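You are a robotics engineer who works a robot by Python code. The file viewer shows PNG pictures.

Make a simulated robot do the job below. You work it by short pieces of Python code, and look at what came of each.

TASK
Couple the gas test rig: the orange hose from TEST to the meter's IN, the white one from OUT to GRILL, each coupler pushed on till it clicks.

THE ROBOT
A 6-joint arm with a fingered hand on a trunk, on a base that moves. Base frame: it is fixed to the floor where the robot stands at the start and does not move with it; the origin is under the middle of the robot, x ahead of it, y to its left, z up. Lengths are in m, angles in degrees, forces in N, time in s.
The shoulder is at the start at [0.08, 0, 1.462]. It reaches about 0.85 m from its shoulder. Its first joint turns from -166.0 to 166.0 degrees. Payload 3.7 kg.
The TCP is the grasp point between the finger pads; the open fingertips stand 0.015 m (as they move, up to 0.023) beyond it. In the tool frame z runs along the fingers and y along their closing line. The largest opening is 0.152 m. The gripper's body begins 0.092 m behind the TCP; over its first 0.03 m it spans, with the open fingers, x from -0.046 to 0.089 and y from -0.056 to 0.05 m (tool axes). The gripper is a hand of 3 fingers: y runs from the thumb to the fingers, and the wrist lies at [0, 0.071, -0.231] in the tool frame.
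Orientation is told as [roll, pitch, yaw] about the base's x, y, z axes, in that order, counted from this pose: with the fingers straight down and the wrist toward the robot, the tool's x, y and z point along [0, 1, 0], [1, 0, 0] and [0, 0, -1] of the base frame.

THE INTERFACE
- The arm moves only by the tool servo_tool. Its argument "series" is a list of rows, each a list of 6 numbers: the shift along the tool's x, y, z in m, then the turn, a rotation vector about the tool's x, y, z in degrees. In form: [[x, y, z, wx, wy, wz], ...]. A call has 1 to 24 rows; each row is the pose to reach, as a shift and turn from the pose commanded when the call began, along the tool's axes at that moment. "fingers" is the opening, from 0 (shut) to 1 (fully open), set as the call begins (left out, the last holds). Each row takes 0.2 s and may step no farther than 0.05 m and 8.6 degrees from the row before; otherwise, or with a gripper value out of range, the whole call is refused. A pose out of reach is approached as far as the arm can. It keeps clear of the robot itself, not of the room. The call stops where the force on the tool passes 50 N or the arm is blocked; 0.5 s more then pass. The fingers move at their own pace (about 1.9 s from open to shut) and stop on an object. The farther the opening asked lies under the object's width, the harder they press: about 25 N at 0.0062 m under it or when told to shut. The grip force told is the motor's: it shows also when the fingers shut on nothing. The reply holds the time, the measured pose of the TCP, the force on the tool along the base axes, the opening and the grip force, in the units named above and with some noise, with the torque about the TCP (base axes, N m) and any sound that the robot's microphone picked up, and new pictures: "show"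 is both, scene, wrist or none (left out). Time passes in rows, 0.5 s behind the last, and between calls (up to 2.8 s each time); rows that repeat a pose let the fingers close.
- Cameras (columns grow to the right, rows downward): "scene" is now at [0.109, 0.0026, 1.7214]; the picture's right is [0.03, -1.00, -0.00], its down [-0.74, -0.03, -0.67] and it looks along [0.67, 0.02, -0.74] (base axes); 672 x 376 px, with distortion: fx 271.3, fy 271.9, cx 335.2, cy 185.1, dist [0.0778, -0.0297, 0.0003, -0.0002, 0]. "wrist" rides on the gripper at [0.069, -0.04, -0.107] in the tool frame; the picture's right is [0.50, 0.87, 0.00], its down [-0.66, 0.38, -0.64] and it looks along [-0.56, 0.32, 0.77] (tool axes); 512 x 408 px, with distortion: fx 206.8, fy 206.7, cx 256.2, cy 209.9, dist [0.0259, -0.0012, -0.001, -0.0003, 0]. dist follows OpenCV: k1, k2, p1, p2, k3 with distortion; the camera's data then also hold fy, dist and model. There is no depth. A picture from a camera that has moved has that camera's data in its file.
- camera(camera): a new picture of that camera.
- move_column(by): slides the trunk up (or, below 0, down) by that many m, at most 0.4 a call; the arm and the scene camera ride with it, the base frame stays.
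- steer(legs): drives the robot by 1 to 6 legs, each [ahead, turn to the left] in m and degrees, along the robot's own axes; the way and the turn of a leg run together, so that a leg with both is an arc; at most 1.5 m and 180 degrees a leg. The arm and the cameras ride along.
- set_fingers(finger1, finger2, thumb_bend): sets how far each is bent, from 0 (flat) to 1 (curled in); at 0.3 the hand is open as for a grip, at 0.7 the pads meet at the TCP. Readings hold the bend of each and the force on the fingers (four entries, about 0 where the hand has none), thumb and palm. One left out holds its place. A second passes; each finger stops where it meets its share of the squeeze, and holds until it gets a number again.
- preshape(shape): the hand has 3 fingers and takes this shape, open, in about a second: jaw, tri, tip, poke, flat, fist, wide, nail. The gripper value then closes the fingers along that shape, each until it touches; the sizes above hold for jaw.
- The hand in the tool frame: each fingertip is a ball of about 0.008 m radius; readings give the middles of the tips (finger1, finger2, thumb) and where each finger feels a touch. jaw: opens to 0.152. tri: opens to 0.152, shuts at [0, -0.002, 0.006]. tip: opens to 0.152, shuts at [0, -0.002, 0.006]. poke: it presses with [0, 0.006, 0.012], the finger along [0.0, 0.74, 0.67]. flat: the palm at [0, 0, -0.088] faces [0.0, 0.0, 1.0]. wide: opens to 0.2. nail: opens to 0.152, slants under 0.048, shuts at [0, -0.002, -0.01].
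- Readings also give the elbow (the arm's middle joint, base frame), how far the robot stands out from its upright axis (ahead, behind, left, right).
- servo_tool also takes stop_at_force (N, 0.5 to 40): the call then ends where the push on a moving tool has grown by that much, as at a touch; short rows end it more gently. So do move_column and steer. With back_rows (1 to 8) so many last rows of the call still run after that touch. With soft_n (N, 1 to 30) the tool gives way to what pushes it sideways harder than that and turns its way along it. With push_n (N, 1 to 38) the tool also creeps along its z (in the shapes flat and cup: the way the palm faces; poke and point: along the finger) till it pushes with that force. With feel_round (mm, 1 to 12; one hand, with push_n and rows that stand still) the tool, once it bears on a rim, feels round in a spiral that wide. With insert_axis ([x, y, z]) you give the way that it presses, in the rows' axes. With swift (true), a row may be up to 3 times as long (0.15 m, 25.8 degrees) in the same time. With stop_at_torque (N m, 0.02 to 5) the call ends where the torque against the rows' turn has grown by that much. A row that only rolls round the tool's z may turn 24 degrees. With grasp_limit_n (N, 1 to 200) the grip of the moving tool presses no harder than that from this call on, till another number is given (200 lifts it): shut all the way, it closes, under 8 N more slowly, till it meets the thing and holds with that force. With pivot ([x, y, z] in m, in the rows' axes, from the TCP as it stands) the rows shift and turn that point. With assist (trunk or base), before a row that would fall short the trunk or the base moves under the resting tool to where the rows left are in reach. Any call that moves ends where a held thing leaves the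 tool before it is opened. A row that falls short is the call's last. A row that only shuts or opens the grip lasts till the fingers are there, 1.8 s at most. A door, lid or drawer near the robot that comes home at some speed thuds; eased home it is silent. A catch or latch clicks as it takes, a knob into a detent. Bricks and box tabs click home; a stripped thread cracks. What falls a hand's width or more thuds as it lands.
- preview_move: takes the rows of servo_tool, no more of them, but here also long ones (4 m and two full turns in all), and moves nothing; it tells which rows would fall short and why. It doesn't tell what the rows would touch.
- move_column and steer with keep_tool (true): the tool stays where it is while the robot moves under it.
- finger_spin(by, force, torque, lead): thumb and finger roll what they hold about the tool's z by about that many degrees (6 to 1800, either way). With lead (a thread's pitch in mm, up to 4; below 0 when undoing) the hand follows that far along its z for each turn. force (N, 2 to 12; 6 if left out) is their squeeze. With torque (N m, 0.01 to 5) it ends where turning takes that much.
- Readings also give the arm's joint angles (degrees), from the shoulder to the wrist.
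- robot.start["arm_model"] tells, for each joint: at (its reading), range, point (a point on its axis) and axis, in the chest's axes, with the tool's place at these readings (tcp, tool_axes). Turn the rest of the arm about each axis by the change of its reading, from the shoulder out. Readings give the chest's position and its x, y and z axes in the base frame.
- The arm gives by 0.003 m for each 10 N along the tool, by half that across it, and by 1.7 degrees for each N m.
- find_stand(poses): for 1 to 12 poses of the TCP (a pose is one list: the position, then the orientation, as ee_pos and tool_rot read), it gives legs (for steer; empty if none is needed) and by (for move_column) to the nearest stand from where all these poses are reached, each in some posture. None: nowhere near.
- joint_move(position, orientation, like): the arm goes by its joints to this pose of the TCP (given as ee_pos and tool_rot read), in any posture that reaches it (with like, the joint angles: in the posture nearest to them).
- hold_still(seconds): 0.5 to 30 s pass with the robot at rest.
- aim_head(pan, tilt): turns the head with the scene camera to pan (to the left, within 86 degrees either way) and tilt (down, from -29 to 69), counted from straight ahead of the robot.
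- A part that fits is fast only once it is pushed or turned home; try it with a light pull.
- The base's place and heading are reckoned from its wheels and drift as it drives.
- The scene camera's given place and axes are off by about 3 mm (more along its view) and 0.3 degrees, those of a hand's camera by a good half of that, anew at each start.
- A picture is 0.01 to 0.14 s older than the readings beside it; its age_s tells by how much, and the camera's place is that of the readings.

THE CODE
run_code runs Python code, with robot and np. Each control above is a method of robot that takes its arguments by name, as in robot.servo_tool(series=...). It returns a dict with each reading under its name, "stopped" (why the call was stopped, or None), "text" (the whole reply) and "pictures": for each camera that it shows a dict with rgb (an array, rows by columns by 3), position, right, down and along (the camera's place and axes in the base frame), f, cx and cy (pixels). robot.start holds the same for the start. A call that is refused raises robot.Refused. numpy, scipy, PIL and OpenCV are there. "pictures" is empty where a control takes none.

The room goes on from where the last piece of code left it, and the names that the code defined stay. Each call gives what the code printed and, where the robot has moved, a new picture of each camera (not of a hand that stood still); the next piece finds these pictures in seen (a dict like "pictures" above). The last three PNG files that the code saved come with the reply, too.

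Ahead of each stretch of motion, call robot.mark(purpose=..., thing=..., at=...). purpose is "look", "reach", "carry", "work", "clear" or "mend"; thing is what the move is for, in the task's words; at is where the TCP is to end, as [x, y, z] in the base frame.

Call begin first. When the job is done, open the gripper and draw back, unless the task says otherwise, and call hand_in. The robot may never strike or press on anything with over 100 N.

Request:
begin()

```text
The code runs in /workdir/runs/start0.
time: 0.0
ee_pos: [0.4559, -0.2075, 0.9031]
tool_rot: [0.0, 0.1, 0.0]
wrist_force: [0.2, -0.2, 0.4]
wrist_torque: [0.03, 0.04, 0.0]
grip_width: 0.152
grasp_force: 0.1
shape: jaw
bend: [0.3, 0.3, 0.3]
finger forces: [0.1, 0.0, 0.1, 0.0, 0.0, 0.0]
fingertips: [[0.0728, 0.041, 0.0059], [-0.0729, 0.0417, 0.0065], [-0.0003, -0.0836, 0.0059]]
joint angles: [24.9, 38.8, 0.0, 40.1, -17.4, -115.2, -27.1]
elbow: [0.3002, -0.1013, 1.2168]
trunk travel left (down, up): [-0.823, 0.017]
robot x, y, heading: [-0.0023, 0.0024, 0.3]
stands out: [0.586, 0.268, 0.304, 0.304]
chest position: [0.0003, -0.0003, 1.4623]
chest axes: [[1.0, 0.0, 0.0], [0.0, 1.0, 0.0001], [0.0, -0.0001, 1.0]]
head pan, tilt: [2.0, 47.7]
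at 0 s; pictures: scene, wrist
```

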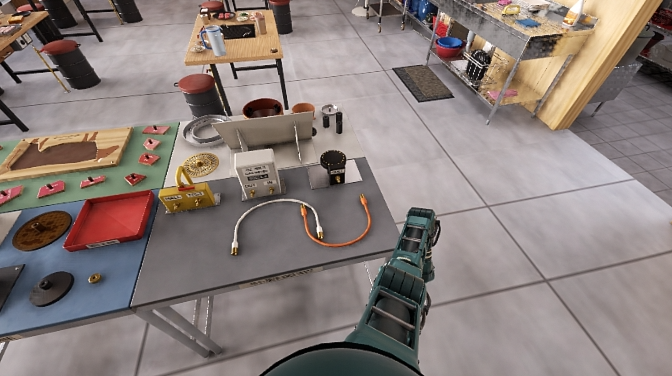

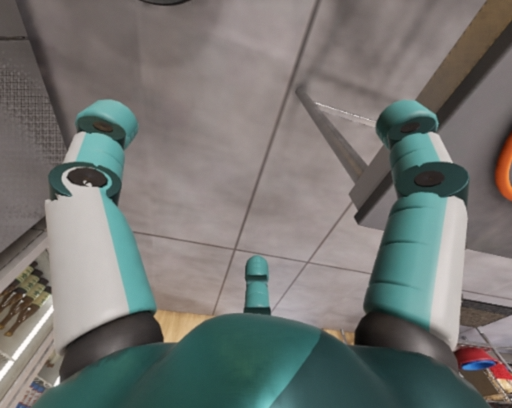

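```python
import numpy as np, cv2
from PIL import Image
s=robot.start
for k,v in s.items():
    if k not in('pictures','text'): print(k,v)
for k,v in s['pictures'].items():
    print(k,{a:b for a,b in v.items() if a!='rgb'})
im=s['pictures']['scene']['rgb']
Image.fromarray(im[110:300,130:420]).resize((1450,950),Image.BICUBIC).save('a.png')
```

```text
stopped None
time 0.0
ee_pos [0.4559, -0.2075, 0.9031]
tool_rot [0.0, 0.1, 0.0]
wrist_force [0.2, -0.2, 0.4]
wrist_torque [0.03, 0.04, 0.0]
grip_width 0.152
grasp_force 0.1
shape jaw
bend [0.3, 0.3, 0.3]
finger forces [0.1, 0.0, 0.1, 0.0, 0.0, 0.0]
fingertips [[0.0728, 0.041, 0.0059], [-0.0729, 0.0417, 0.0065], [-0.0003, -0.0836, 0.0059]]
joint angles [24.9, 38.8, 0.0, 40.1, -17.4, -115.2, -27.1]
elbow [0.3002, -0.1013, 1.2168]
trunk travel left (down, up) [-0.823, 0.017]
robot x, y, heading [-0.0023, 0.0024, 0.3]
stands out [0.586, 0.268, 0.304, 0.304]
chest position [0.0003, -0.0003, 1.4623]
chest axes [[1.0, 0.0, 0.0], [0.0, 1.0, 0.0001], [0.0, -0.0001, 1.0]]
head pan, tilt [2.0, 47.7]
arm_model {'at': [24.86, 38.81, 0.0, 40.11, -17.37, -115.17, -27.12], 'range': [[-164.0, 164.0], [-66.0, 124.0], [0.0, 0.0], [2.0, 147.0], [-164.0, 164.0], [-115.0, 55.0], [-172.0, 172.0]], 'point': [[0.08, 0.0001, 0.0983], [0.08, 0.0001, 0.0001], [0.1382, -0.0269, -0.0797], [0.2989, -0.1013, -0.2439], [0.3673, -0.133, -0.2944], [0.5258, -0.2064, -0.3286], [0.4808, -0.2064, -0.3822]], 'axis': [[0.0, -0.0001, -1.0], [-0.4203, -0.9074, 0.0001], [0.0, 0.0, 0.0], [-0.4203, -0.9074, 0.0001], [0.8905, -0.4125, -0.1921], [-0.3491, -0.8901, 0.293], [-0.6428, 0.0, -0.766]], 'slides': [False, False, False, False, False, False, False], 'tcp': [0.4551, -0.2064, -0.5591], 'tool_axes': [[-0.0001, 1.0, 0.0], [1.0, 0.0001, 0.0], [0.0, 0.0, -1.0]]}
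scene {'position': array([0.109 , 0.0026, 1.7214]), 'right': array([ 3.440e-02, -9.994e-01, -1.000e-04]), 'down': array([-0.7396, -0.0254, -0.6726]), 'along': array([ 0.6722,  0.0232, -0.74  ]), 'f': 271.3, 'cx': 335.2, 'cy': 185.1, 'fy': 271.9, 'dist': array([ 0.0778, -0.0297,  0.0003, -0.0002,  0.    ]), 'model': 'radial', 'age_s': 0.054}
wrist {'position': array([ 0.4148, -0.1369,  1.0087]), 'right': array([0.8653, 0.5011, 0.001 ]), 'down': array([ 0.3827, -0.6621,  0.6443]), 'along': array([ 0.3235, -0.5571, -0.7648]), 'f': 206.8, 'cx': 256.2, 'cy': 209.9, 'fy': 206.7, 'dist': array([ 0.0259, -0.0012, -0.001 , -0.0003,  0.    ]), 'model': 'radial', 'age_s': 0.04}
at 0 s; pictures: a.png
```

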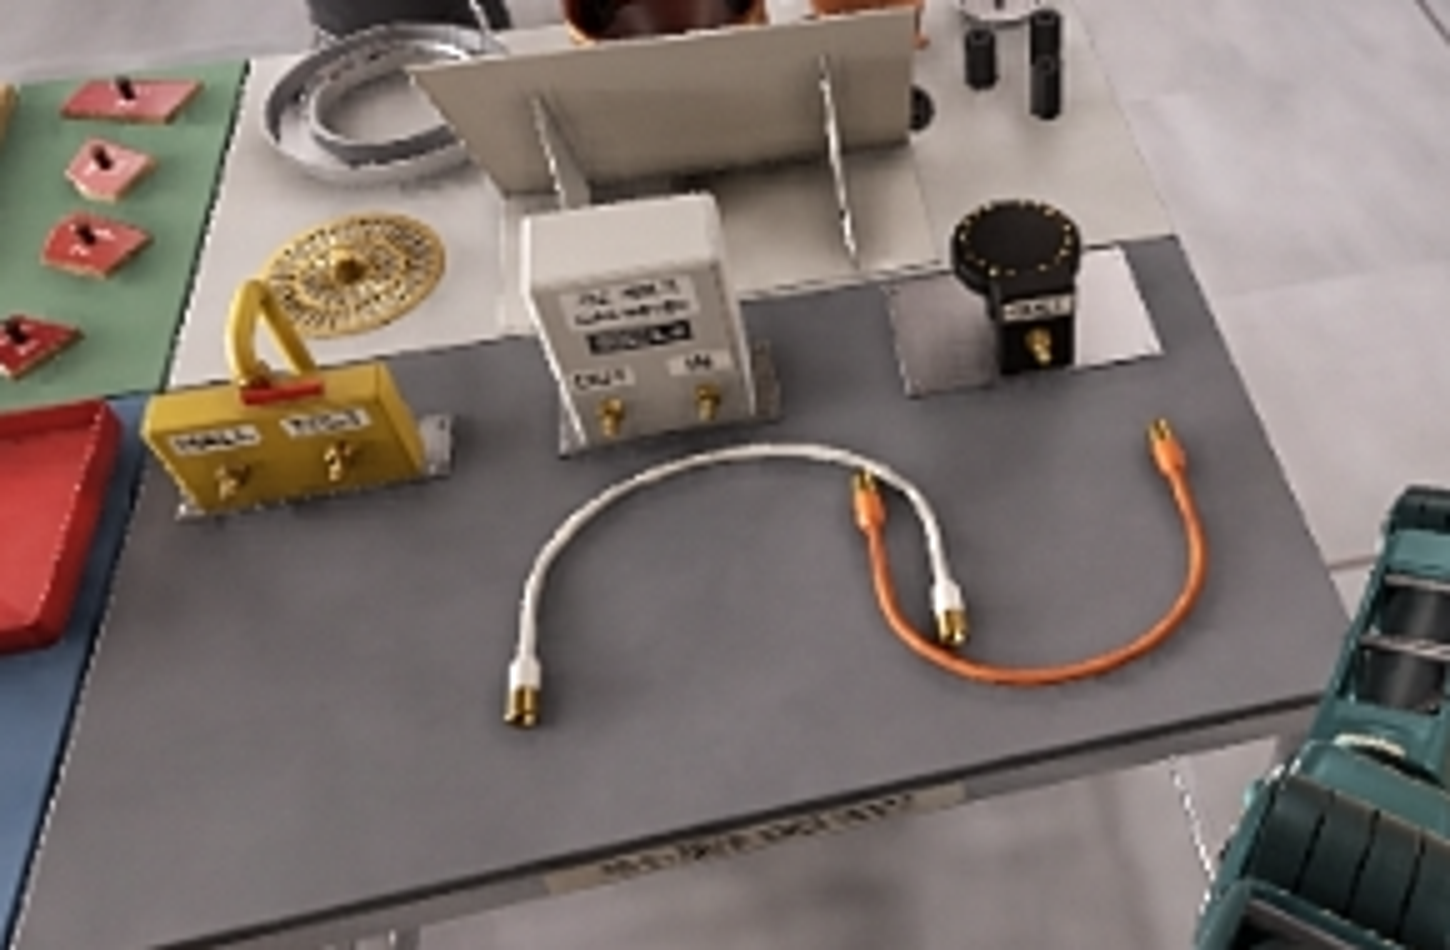

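```python
from scipy.spatial.transform import Rotation as Ro
np.set_printoptions(precision=4,suppress=True,linewidth=150)
def Kof(c): return np.array([[c['f'],0,c['cx']],[0,c.get('fy',c['f']),c['cy']],[0,0,1.]])
def Rof(c):
    M=np.array([c['right'],c['down'],c['along']],float).T
    u,_,vt=np.linalg.svd(M); return u@vt
def ray(c,u,v):
    p=cv2.undistortPoints(np.array([[[u,v]]],float),Kof(c),np.array(c['dist'],float))[0,0]
    d=Rof(c)@np.array([p[0],p[1],1]); return np.array(c['position'],float),d/np.linalg.norm(d)
def onz(c,u,v,z):
    o,d=ray(c,u,v); return o+d*(z-o[2])/d[2]
def proj(c,P):
    P=np.atleast_2d(np.array(P,float)); X=(P-c['position'])@Rof(c)
    return cv2.projectPoints(X,np.zeros(3),np.zeros(3),Kof(c),np.array(c['dist'],float))[0][:,0]
def tri(obs):
    A=np.zeros((3,3));b=np.zeros(3);L=[]
    for c,u,v in obs:
        o,d=ray(c,u,v);M=np.eye(3)-np.outer(d,d);A+=M;b+=M@o;L.append((o,M))
    p=np.linalg.solve(A,b); return p,np.array([np.linalg.norm(M@(p-o)) for o,M in L])
def shot(name,n=6):
    cs=[robot.camera(camera=name)['pictures'][name] for i in range(n)]
    c=dict(cs[-1]); c['rgb']=np.mean([x['rgb'].astype(float) for x in cs],0).round().astype(np.uint8)
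    for k in('position','right','down','along'): c[k]=np.mean([x[k] for x in cs],0)
    return c
def crop(c,x0,y0,x1,y1,sc,fn,pts=None,grid=True,gam=1.0):
    im=c['rgb'][y0:y1,x0:x1]
    if gam!=1: im=(255*(im/255.)**gam).astype(np.uint8)
    im=cv2.resize(im,None,fx=sc,fy=sc,interpolation=cv2.INTER_CUBIC).copy()
    if grid:
        st=10 if sc>=5 else 20
        for x in range((x0//st+1)*st,x1,st):
            X=int((x-x0+.5)*sc);cv2.line(im,(X,0),(X,8),(0,255,255),1);cv2.putText(im,str(x),(X-12,20),0,.4,(0,255,255),1)
        for y in range((y0//st+1)*st,y1,st):
            Y=int((y-y0+.5)*sc);cv2.line(im,(0,Y),(8,Y),(0,255,255),1);cv2.putText(im,str(y),(10,Y+4),0,.4,(0,255,255),1)
    if pts is not None:
        for u,v in np.atleast_2d(pts):
            cv2.circle(im,(int(round((u-x0+.5)*sc)),int(round((v-y0+.5)*sc))),2,(255,0,255),-1)
    if fn: Image.fromarray(im).save(fn)
    return im
S0=shot('scene',8);W0=shot('wrist',4)
print(S0['position'],S0['along'])
crop(S0,150,135,290,225,10,'a.png')
crop(S0,280,135,410,265,9,'b.png')
crop(W0,280,0,512,300,4,'c.png')
```

```text
[0.109  0.0026 1.7214] [ 0.6722  0.0232 -0.74  ]
at 0 s; pictures: a.png, b.png, c.png
```

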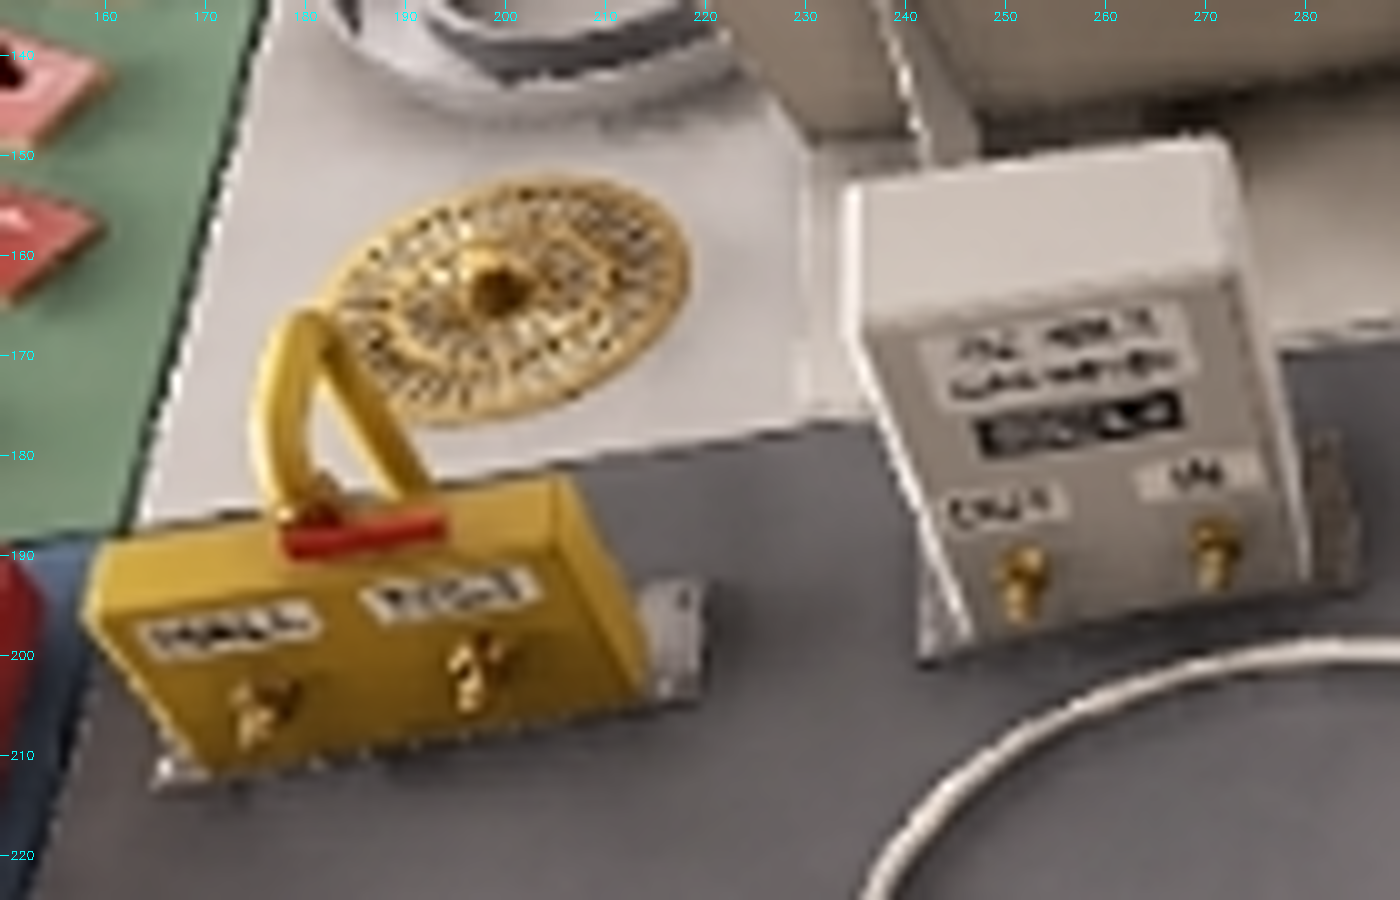

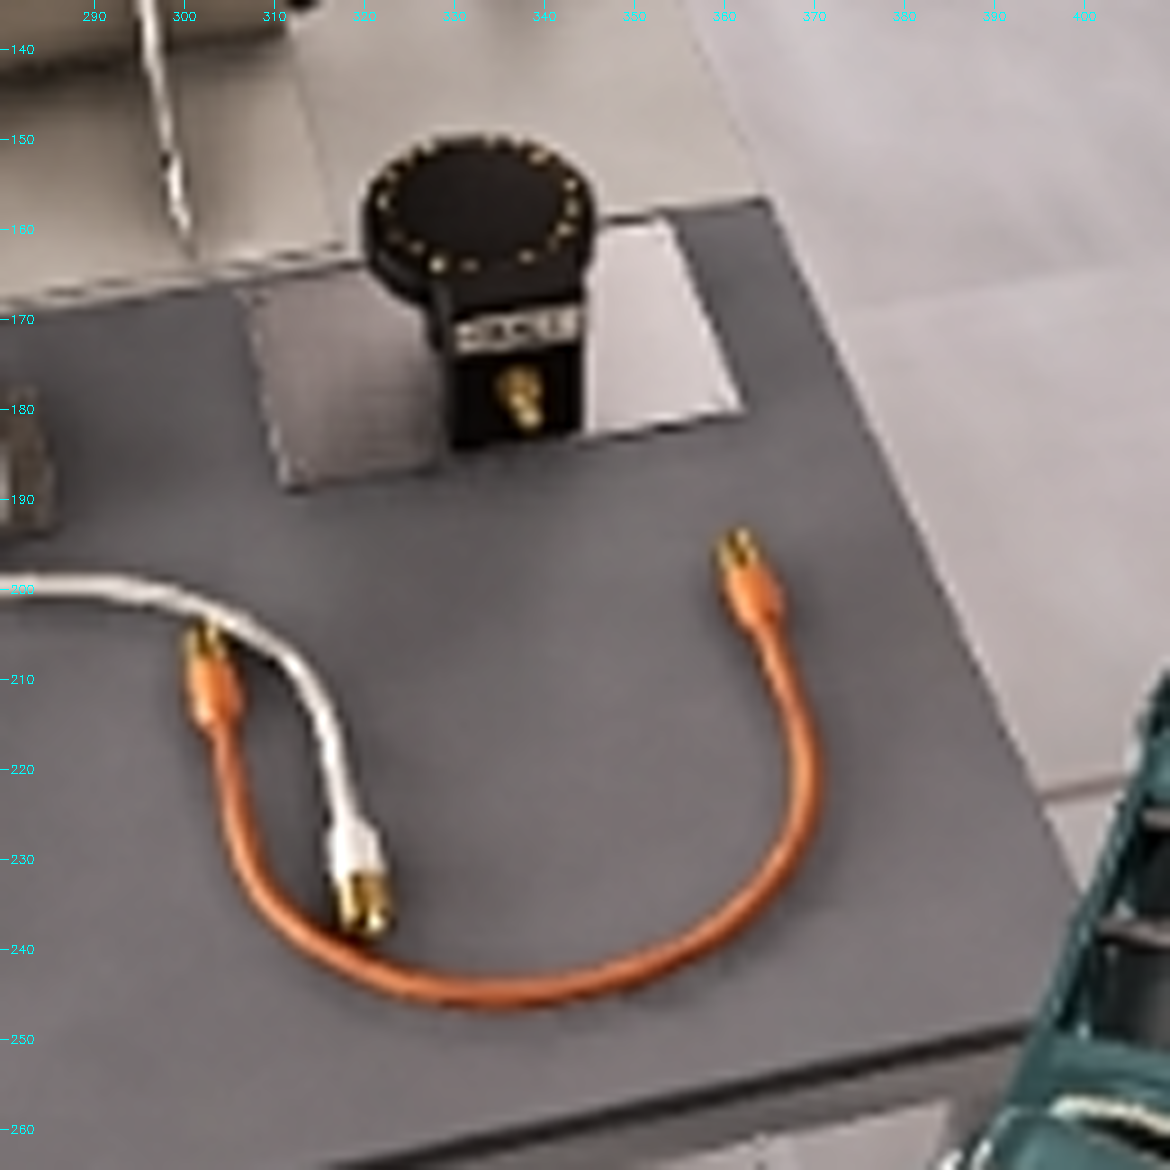

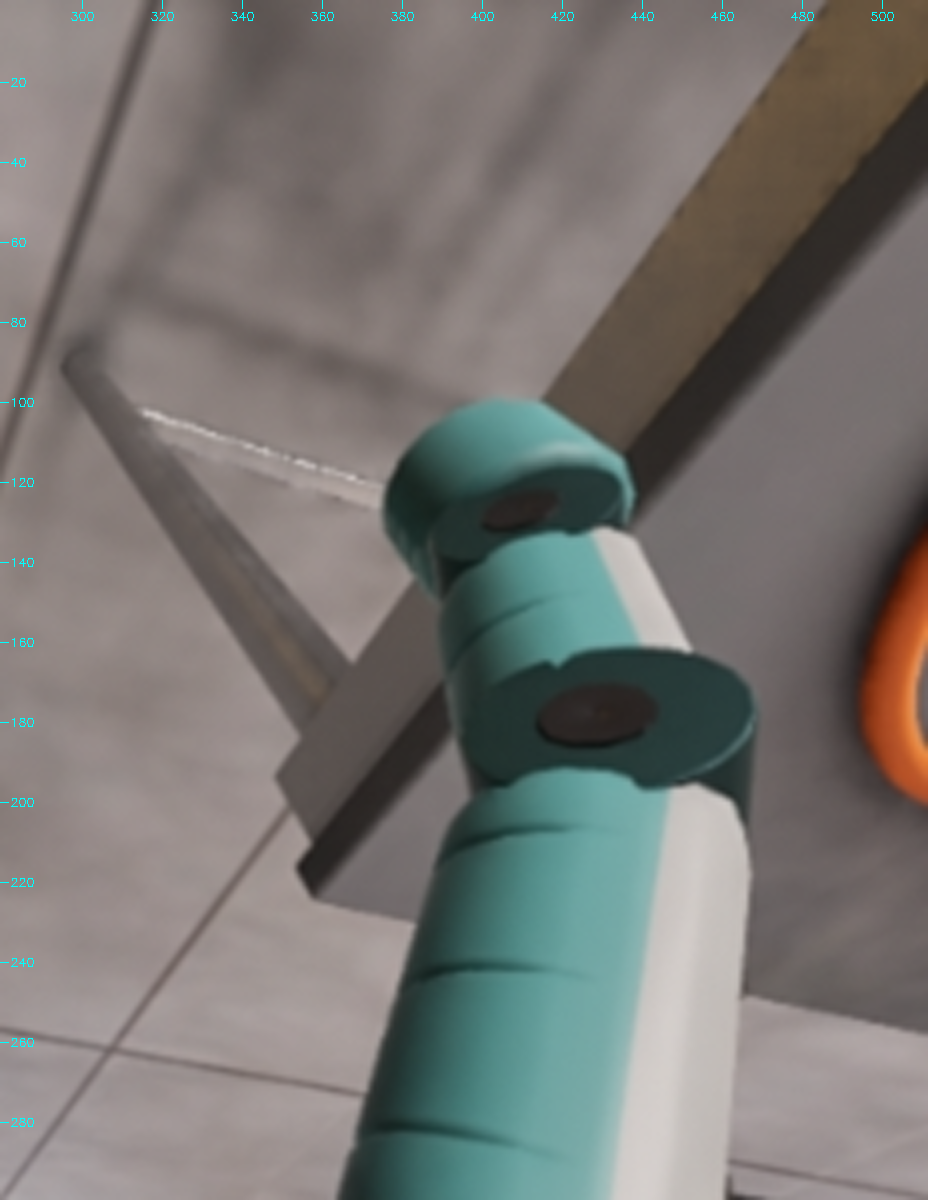

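```python
p,e=tri([(W0,358,223.5),(S0,404.8,245.3)]);print(p,e)
zt=p[2]
for n,(u,v) in dict(fl=(131,306),fr=(404.8,245.3),br=(365,156.5),bl=(162,188),oL0=(302,204),oL1=(304,215),oR0=(361,194),oR1=(364.5,204.5),wR0=(320.5,238),wR1=(318,225),wL0=(234,255),wL1=(235,241),meterL=(247,199),meterR=(280.5,193),yL=(170.5,211.5),yR=(214,204.5),gL=(329.5,184.5),gR=(344.5,182.5)).items():
    print(n,onz(S0,u,v,zt))
print(onz(W0,512,45,zt),onz(W0,440,130,zt),onz(W0,512,258,zt))
```

```text
[ 0.6579 -0.2483  0.7816] [0.0004 0.0004]
fl [0.4123 0.6751 0.7816]
fr [ 0.658  -0.2479  0.7816]
br [ 1.1671 -0.1149  0.7816]
bl [0.9183 0.8139 0.7816]
oL0 [0.8457 0.1741 0.7816]
oL1 [0.787  0.1586 0.7816]
oR0 [ 0.9122 -0.0869  0.7816]
oR1 [ 0.8523 -0.1005  0.7816]
wR0 [0.6779 0.0806 0.7816]
wR1 [0.7386 0.0953 0.7816]
wL0 [0.5965 0.3992 0.7816]
wL1 [0.6554 0.4127 0.7816]
meterL [0.8661 0.4205 0.7816]
meterR [0.9058 0.2789 0.7816]
yL [0.7894 0.7194 0.7816]
yR [0.8313 0.5535 0.7816]
gL [0.9655 0.0589 0.7816]
gR [ 0.9807 -0.0112  0.7816]
[ 0.606  -0.0394  0.7816] [ 0.6249 -0.108   0.7816] [ 0.9461 -0.1765  0.7816]
at 0 s; pictures: none, as the robot has not moved
```

```python
from scipy.optimize import least_squares
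AM=robot.start['arm_model']
q0=np.array(AM['at']);JP=np.array(AM['point']);JA=np.array(AM['axis']);JR=np.array(AM['range'])
R0=np.array([[0,1,0],[1,0,0],[0,0,-1.]]).T
act=[0,1,3,4,5,6]
def fk(q,pts=False):
    R=np.eye(3);t=np.zeros(3);P=[]
    for i in range(7):
        P.append(R@JP[i]+t)
        if i==2: continue
        a=JA[i]/np.linalg.norm(JA[i]);Ri=Ro.from_rotvec(a*np.radians(q[i]-q0[i])).as_matrix()
        t=t+R@(JP[i]-Ri@JP[i]);R=R@Ri
    out=(R@np.array(AM['tcp'])+t,R@np.array(AM['tool_axes']).T)
    return out+(np.array(P),) if pts else out
def rpy2R(r): return Ro.from_euler('xyz',r,degrees=True).as_matrix()@R0
def R2rpy(R): return Ro.from_matrix(R@R0.T).as_euler('xyz',degrees=True)
def Rz(a): return Ro.from_euler('z',a,degrees=True).as_matrix()
def ik(p,R,qi):
    def f(x):
        q=np.zeros(7);q[act]=x;pp,RR=fk(q)
        return np.r_[pp-p,0.2*Ro.from_matrix(RR@R.T).as_rotvec()]
    lo=JR[act,0]-.3;hi=JR[act,1]+.3
    r=least_squares(f,np.clip(np.array(qi)[act],lo+.01,hi-.01),bounds=(lo,hi),x_scale=30,max_nfev=60)
    q=np.zeros(7);q[act]=r.x;return q,np.linalg.norm(r.fun)
TH=14.9;TO=np.array([0.658,-0.248,0])
def T2B(u,v,z): return TO+Rz(TH)@np.array([u,v,z])
def B2T(p): return Rz(-TH)@(np.array(p)-TO)
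for n,(u,v) in dict(oL0=(302,204),oL1=(304,215),oR0=(361,194),oR1=(364.5,204.5),wR0=(320.5,238),wR1=(318,225),wL0=(234,255),wL1=(235,241)).items():
    print(n,B2T(onz(S0,u,v,zt+.011)))
def onU(c,u,v,U):
    o,d=ray(c,u,v);o=B2T(o);d=Rz(-TH)@d;return o+d*(U-o[0])/d[0]
for n,(u,v,u2,v2) in dict(HALL=(177,204,174.5,207.5),TEST=(198,200.5,196,204),OUT=(252,191.5,251.5,195.5),IN=(271,188.5,271,192.5),GRILL=(337,177.5,338.5,181)).items():
    print(n,onU(S0,u,v,.375),onU(S0,u2,v2,.35))
print('meter top',onU(S0,236,168,.375),onU(S0,273,162,.375),'yellow top',onU(S0,160,196,.375),'grill top',onU(S0,330,169,.375))
print('robot in table frame',B2T([0,0,0]))
tg=dict(oL=(.25,.36,.795,90),oR=(.25,.09,.795,90),TEST=(.31,.77,.83,90),IN=(.31,.48,.83,90),OUT=(.31,.55,.83,90),GR=(.31,.18,.83,90),wL=(.15,.64,.795,-90),wR=(.15,.31,.795,-90))
for (ru,rv,h) in[(-.3,.5,1.25),(-.25,.5,1.25),(-.2,.5,1.25),(-.3,.5,1.15)]:
    print(ru,rv,h)
    for n,(u,v,z,y) in tg.items():
        q,e=ik(np.array([u-ru,v-rv,z-h]),rpy2R([0,0,y]),[0,20,0,50,40*np.sign(y),-80,-y])
        print('  ',n,q.round(0),round(e,4))
r=robot.find_stand(poses=[list(T2B(u,v,z))+[0,0,y+TH] for n,(u,v,z,y) in tg.items()]);print(r['text'] if isinstance(r,dict) and 'text' in r else r)
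```

```text
oL0 [0.2811 0.3599 0.7926]
oL1 [0.2211 0.3601 0.7926]
oR0 [0.2783 0.0937 0.7926]
oR1 [0.2176 0.096  0.7926]
wR0 [0.0971 0.3133 0.7926]
wR1 [0.1587 0.3119 0.7926]
wL0 [0.1002 0.6382 0.7926]
wL1 [0.16   0.6361 0.7926]
HALL [0.375  0.8605 0.8214] [0.35   0.8626 0.8301]
TEST [0.375  0.7804 0.8216] [0.35   0.7827 0.8296]
OUT [0.375  0.5621 0.8222] [0.35   0.5642 0.8247]
IN [0.375  0.4811 0.8213] [0.35   0.4825 0.823 ]
GRILL [0.375  0.1819 0.8217] [0.35   0.1807 0.8239]
meter top [0.375  0.5901 0.9701] [0.375  0.4469 0.9729] yellow top [0.375  0.897  0.8826] grill top [0.375  0.2139 0.8831]
robot in table frame [-0.5721  0.4089  0.    ]
-0.3 0.5 1.25
   oL [   8.   33.    0.   74.  -40.  -98. -107.] 0.0
   oR [  36.   63.    0.   13.  -39.  -55. -109.] 0.0102
   TEST [-33.  67.   0.  13. -33. -96. -56.] 0.0328
   IN [  -5.   46.    0.   57.  -41. -103.  -94.] 0.0
   OUT [ -13.   49.    0.   51.  -41. -106.  -86.] 0.0
   GR [  25.   66.    0.   13.  -40.  -65. -102.] 0.0058
   wL [ -11.   16.    0.  102.   41. -105.  116.] 0.0
   wR [  34.   26.    0.   81.   40. -115.   77.] 0.0493
-0.25 0.5 1.25
   oL [   9.   24.    0.   89.  -40. -102. -112.] 0.0
   oR [  39.   48.    0.   45.  -32.  -69. -123.] 0.0
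   TEST [ -35.   66.    0.   13.  -32. -102.  -55.] 0.0072
   IN [  -6.   36.    0.   77.  -43. -111. -101.] 0.0
   OUT [ -14.   38.    0.   72.  -43. -114.  -93.] 0.0
   GR [  27.   48.    0.   52.  -35.  -81. -118.] 0.0
   wL [ -12.    9.    0.  113.   41. -107.  120.] 0.0
   wR [  37.   14.    0.   98.   39. -115.   76.] 0.0688
-0.2 0.5 1.25
   oL [  11.   16.    0.  102.  -41. -105. -116.] 0.0
   oR [  43.   38.    0.   64.  -29.  -75. -132.] 0.0
   TEST [ -38.   56.    0.   35.  -34. -115.  -60.] 0.0115
   IN [  -7.   27.    0.   92.  -45. -115. -105.] 0.0034
   OUT [ -15.   28.    0.   89.  -45. -115.  -98.] 0.0212
   GR [  30.   38.    0.   72.  -34.  -88. -126.] 0.0
   wL [ -14.    1.    0.  123.   41. -107.  123.] 0.0
   wR [  40.    3.    0.  111.   37. -115.   72.] 0.0834
-0.3 0.5 1.15
   oL [   8.   39.    0.   86.  -43. -111. -119.] 0.0
   oR [  36.   61.    0.   38.  -32.  -76. -125.] 0.0
   TEST [ -33.   76.    0.   13.  -35. -106.  -62.] 0.0187
   IN [  -5.   51.    0.   68.  -45. -115. -106.] 0.0006
   OUT [ -13.   54.    0.   60.  -45. -115.  -98.] 0.0118
   GR [  25.   64.    0.   39.  -36.  -85. -118.] 0.0
   wL [ -10.   23.    0.  114.   46. -115.  130.] 0.0149
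   wR [  36.   23.    0.  102.   50. -115.   92.] 0.0999
legs: None
by: None
at 0 s; pictures: scene, wrist
```

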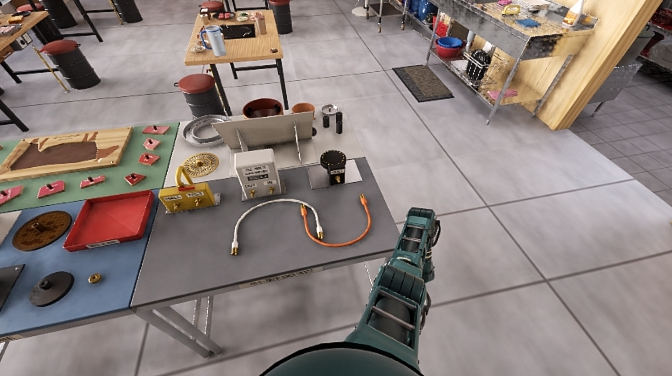

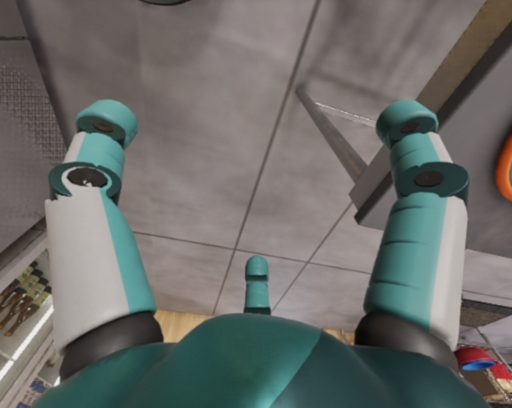

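```python
def Rx(a): return Ro.from_euler('x',a,degrees=True).as_matrix()
def Ry(a): return Ro.from_euler('y',a,degrees=True).as_matrix()
def toolR(yaw,roll=0,pitch=0): return rpy2R([0,0,yaw])@Rx(roll)@Ry(pitch)
print('wrist offset for roll +20', toolR(90,20)@np.array([0,.071,-.231]))
def marg(q): return min(q[3]-25,q[5]+115,172-abs(q[6]),124-q[1],147-q[3])
tg=dict(oL=(.24,.36,.795,90,[0]),TEST=(.325,.78,.822,90,[0,-10,-20,-30]),TESTpre=(.27,.78,.86,90,[0,-10,-20,-30]),IN=(.325,.48,.822,90,[0,-10,-20]),OUT=(.325,.56,.822,90,[0,-10,-20]),GR=(.325,.18,.822,90,[0,10,20]),wL=(.15,.64,.795,-90,[0]),wR=(.15,.31,.795,-90,[0]),o2=(.15,.3,.795,20,[0]))
for (su,sv) in[(-.2,.52),(-.2,.46),(-.16,.52)]:
  for h in(1.25,1.32,1.40):
    out=[]
    for n,(u,v,z,y,rolls) in tg.items():
        best=None
        for ro in rolls:
            q,e=ik(np.array([u-su+.08,v-sv,z-h]),toolR(y,ro),[0,20,0,50,40*np.sign(y),-80,-y])
            m=marg(q) if e<1e-3 else -e*1000-15
            if best is None or m>best[0]+2: best=(m,ro)
        out.append(f'{n}:{best[0]:.0f}@{best[1]}')
    print(su,sv,h,' '.join(out))
for z in(0,.1,.2,.3): print(onz(W0,165,4,z))
print('right leg',B2T(onz(W0,298,88,0)),'left leg',B2T(onz(S0,218,351,0)),B2T(onz(S0,207,355,0)))
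crop(S0,100,240,420,376,4,'a.png',gam=.7);crop(W0,0,0,512,200,2,'b.png')
```

```text
wrist offset for roll +20 [0.     0.1457 0.1928]
-0.2 0.52 1.25 oL:16@0 TEST:11@-30 TESTpre:-0@0 IN:13@0 OUT:10@0 GR:-12@20 wL:7@0 wR:-74@0 o2:-84@0
-0.2 0.52 1.32 oL:27@0 TEST:-26@-30 TESTpre:11@-10 IN:19@-10 OUT:20@-20 GR:-38@10 wL:18@0 wR:-29@0 o2:-36@0
-0.2 0.52 1.4 oL:20@0 TEST:-54@-30 TESTpre:10@-30 IN:-28@-10 OUT:-27@-20 GR:-70@10 wL:32@0 wR:13@0 o2:13@0
-0.2 0.46 1.25 oL:11@0 TEST:-23@-30 TESTpre:3@-20 IN:10@0 OUT:10@0 GR:15@10 wL:13@0 wR:-68@0 o2:-106@0
-0.2 0.46 1.32 oL:22@0 TEST:-41@-30 TESTpre:17@-30 IN:18@-10 OUT:15@-20 GR:-24@10 wL:25@0 wR:-27@0 o2:-60@0
-0.2 0.46 1.4 oL:24@0 TEST:-70@-30 TESTpre:-24@-30 IN:-29@-10 OUT:-31@-20 GR:-57@0 wL:38@0 wR:11@0 o2:5@0
-0.16 0.52 1.25 oL:13@0 TEST:8@-10 TESTpre:-40@0 IN:7@0 OUT:3@0 GR:27@20 wL:6@0 wR:-89@0 o2:-89@0
-0.16 0.52 1.32 oL:24@0 TEST:17@-30 TESTpre:4@-30 IN:18@0 OUT:16@-20 GR:-3@20 wL:17@0 wR:-48@0 o2:-47@0
-0.16 0.52 1.4 oL:37@0 TEST:-31@-30 TESTpre:21@-30 IN:15@-10 OUT:15@-20 GR:-46@10 wL:31@0 wR:7@0 o2:7@0
[ 0.1119 -0.2327  0.    ]
[ 0.142  -0.2232  0.1   ]
[ 0.172  -0.2137  0.2   ]
[ 0.202  -0.2042  0.3   ]
right leg [0.0113 0.0472 0.    ] left leg [0.0232 0.9205 0.    ] [0.0184 0.9756 0.    ]
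at 0 s; pictures: a.png, b.png
```

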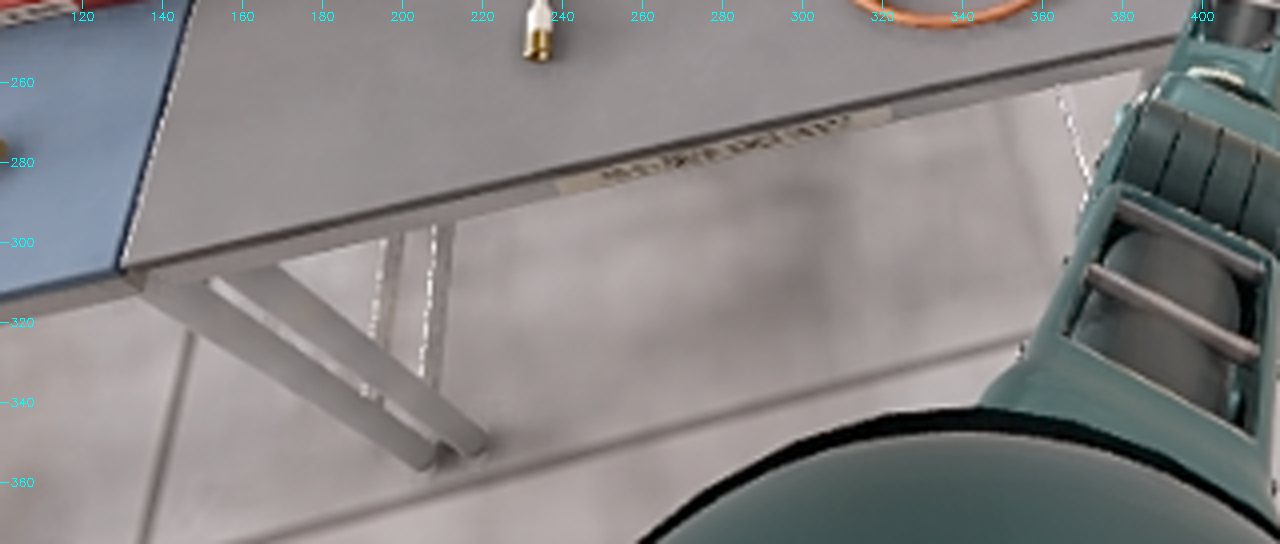

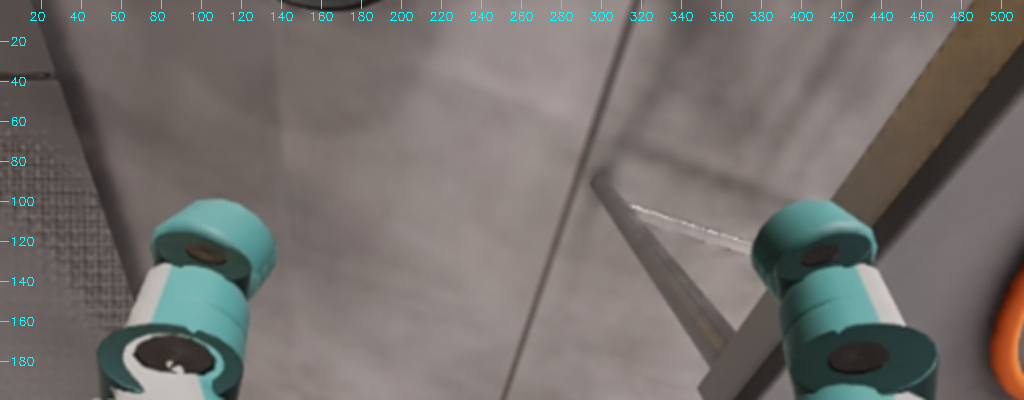

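```python
def sim(legs,x=np.zeros(2),h=0):
    x=x.copy()
    for d,t in legs:
        tr=np.radians(t);ch=d*np.sinc(tr/2/np.pi);a=np.radians(h)+tr/2
        x=x+ch*np.array([np.cos(a),np.sin(a)]);h+=t
    return x,h
goal=T2B(-.247,.495,0)[:2];hd=TH+10
r=least_squares(lambda z:sim([[z[0],z[1]],[z[0],hd-z[1]]])[0]-goal,[.17,45])
legs=[[round(r.x[0],3),round(r.x[1],1)],[round(r.x[0],3),round(hd-r.x[1],1)]];print(legs,goal)
hp=np.r_[goal,0]+Rz(hd)@np.array([.456,-.2075,.903]);print(B2T(hp))
robot.mark(purpose='reach',thing='orange hose',at=[float(x) for x in hp])
r=robot.steer(legs=[[float(a),float(b)] for a,b in legs]);print(r['text'])
```

```text
[[np.float64(0.172), np.float64(46.9)], [np.float64(0.172), np.float64(-22.0)]] [0.292  0.1668]
[0.2381 0.3698 0.903 ]
time: 4.2
ee_pos: [0.7902, 0.188, 0.903]
tool_rot: [0.0, 0.2, 26.1]
wrist_force: [0.3, 0.0, 0.3]
wrist_torque: [-0.01, 0.02, -0.04]
grip_width: 0.152
grasp_force: 0.0
shape: jaw
bend: [0.3, 0.3, 0.3]
finger forces: [0.0, 0.0, 0.0, 0.1, 0.1, 0.0]
fingertips: [[0.0728, 0.041, 0.0059], [-0.0729, 0.0417, 0.0065], [-0.0003, -0.0836, 0.0059]]
joint angles: [24.8, 38.8, 0.0, 40.2, -17.4, -115.2, -27.1]
elbow: [0.6041, 0.2115, 1.2184]
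trunk travel left (down, up): [-0.823, 0.017]
robot x, y, heading: [0.2877, 0.174, 26.2]
stands out: [0.588, 0.268, 0.304, 0.304]
chest position: [0.2912, 0.1737, 1.4629]
chest axes: [[0.8982, 0.4395, -0.0018], [-0.4395, 0.8982, 0.0005], [0.0018, 0.0004, 1.0]]
head pan, tilt: [2.0, 47.7]
at 4 s; pictures: scene, wrist
```

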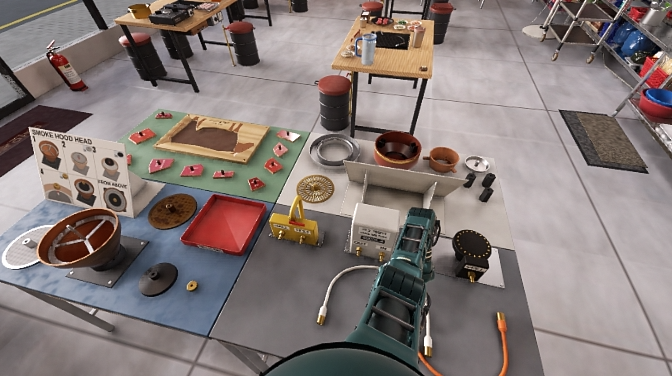

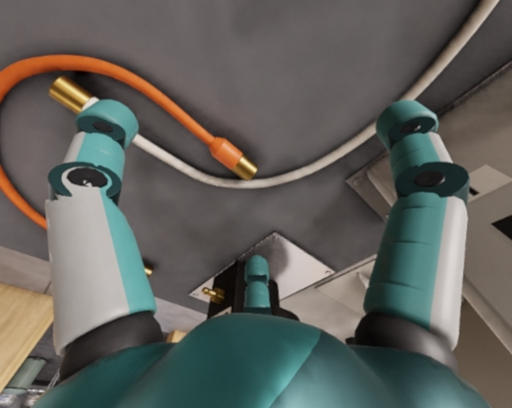

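```python
S1=shot('scene',8);W1=shot('wrist',6)
crop(W1,190,115,290,200,12,'a.png')
crop(S1,260,185,400,275,10,'b.png')
crop(W1,170,210,360,330,7,'c.png',gam=.7)
print(W1['position'],S1['position'])
```

```text
[0.7239 0.2317 1.0081] [0.3885 0.2237 1.7212]
at 4 s; pictures: a.png, b.png, c.png
```

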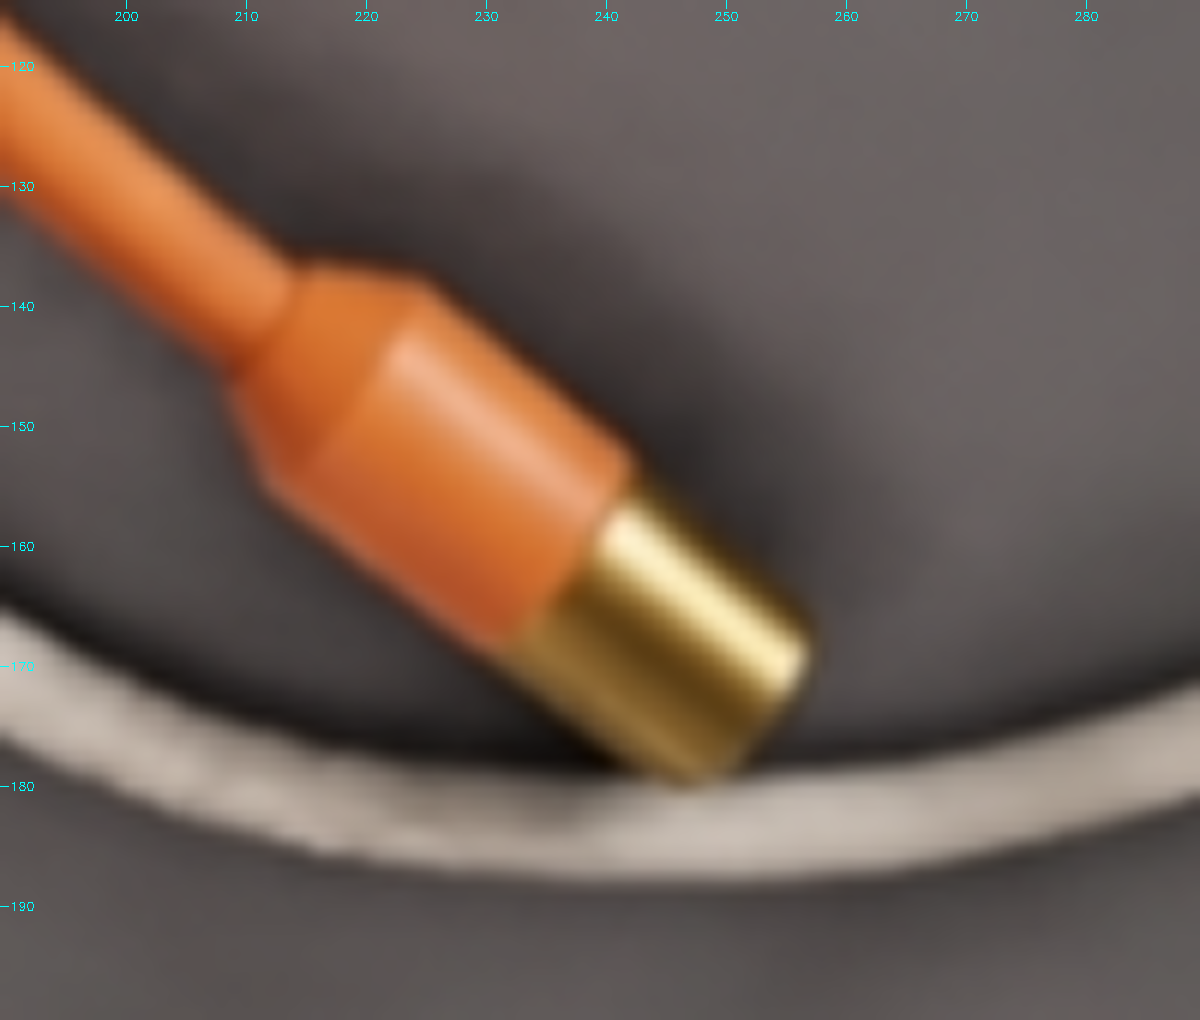

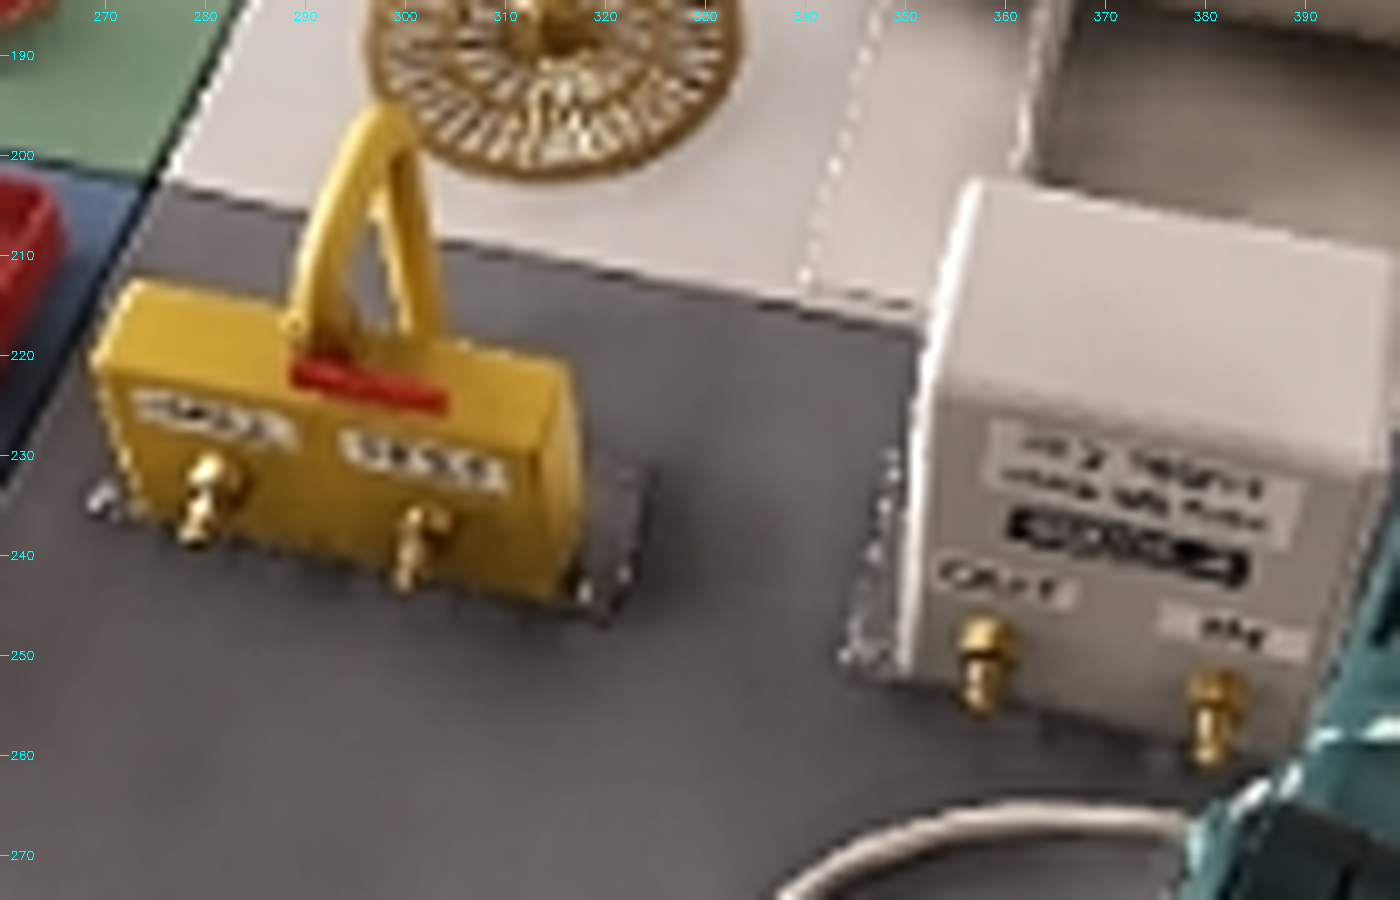

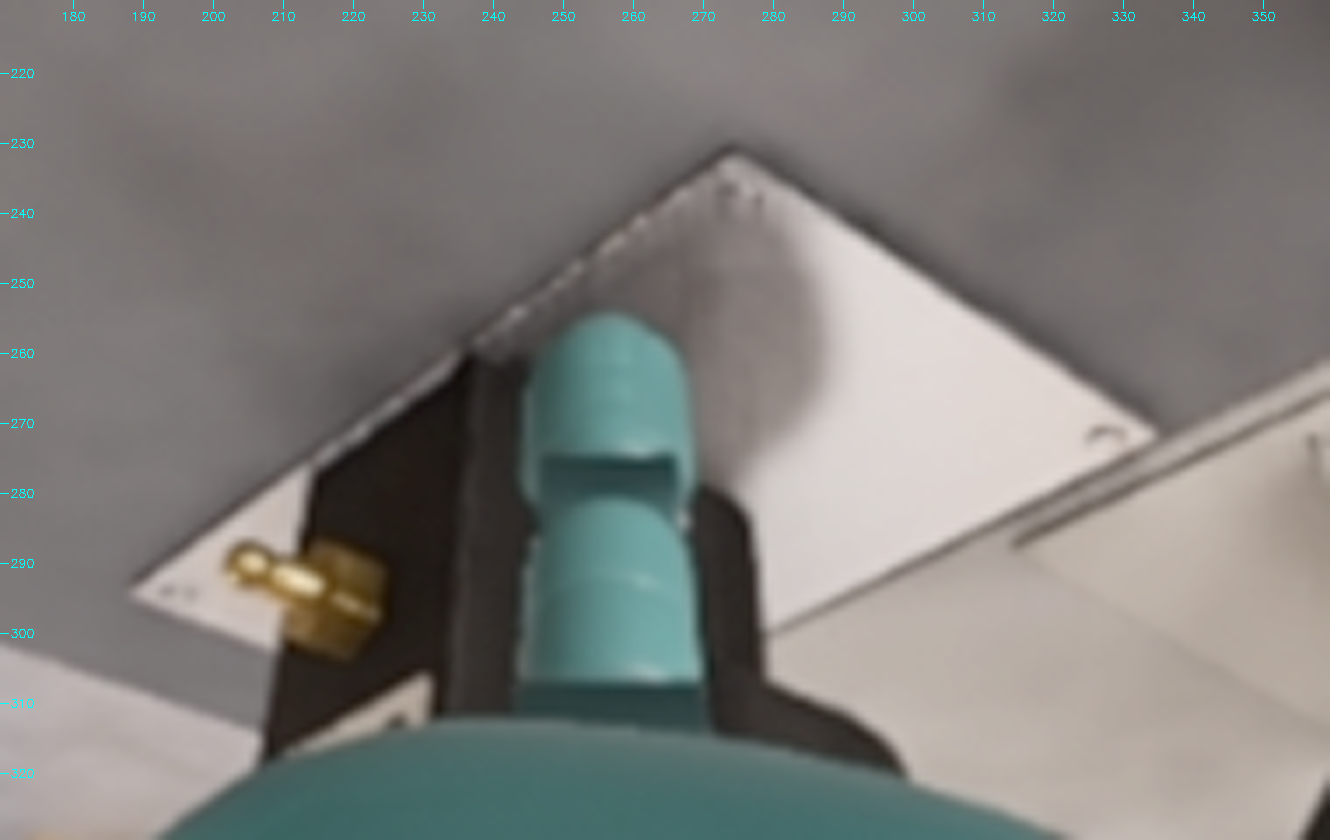

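```python
crop(S1,420,220,540,376,8,'a.png',gam=.8)
crop(W1,20,40,200,290,5,'b.png',gam=.8)
crop(W1,320,60,512,330,5,'c.png',gam=.8)
```

```text
at 4 s; pictures: a.png, b.png, c.png
```

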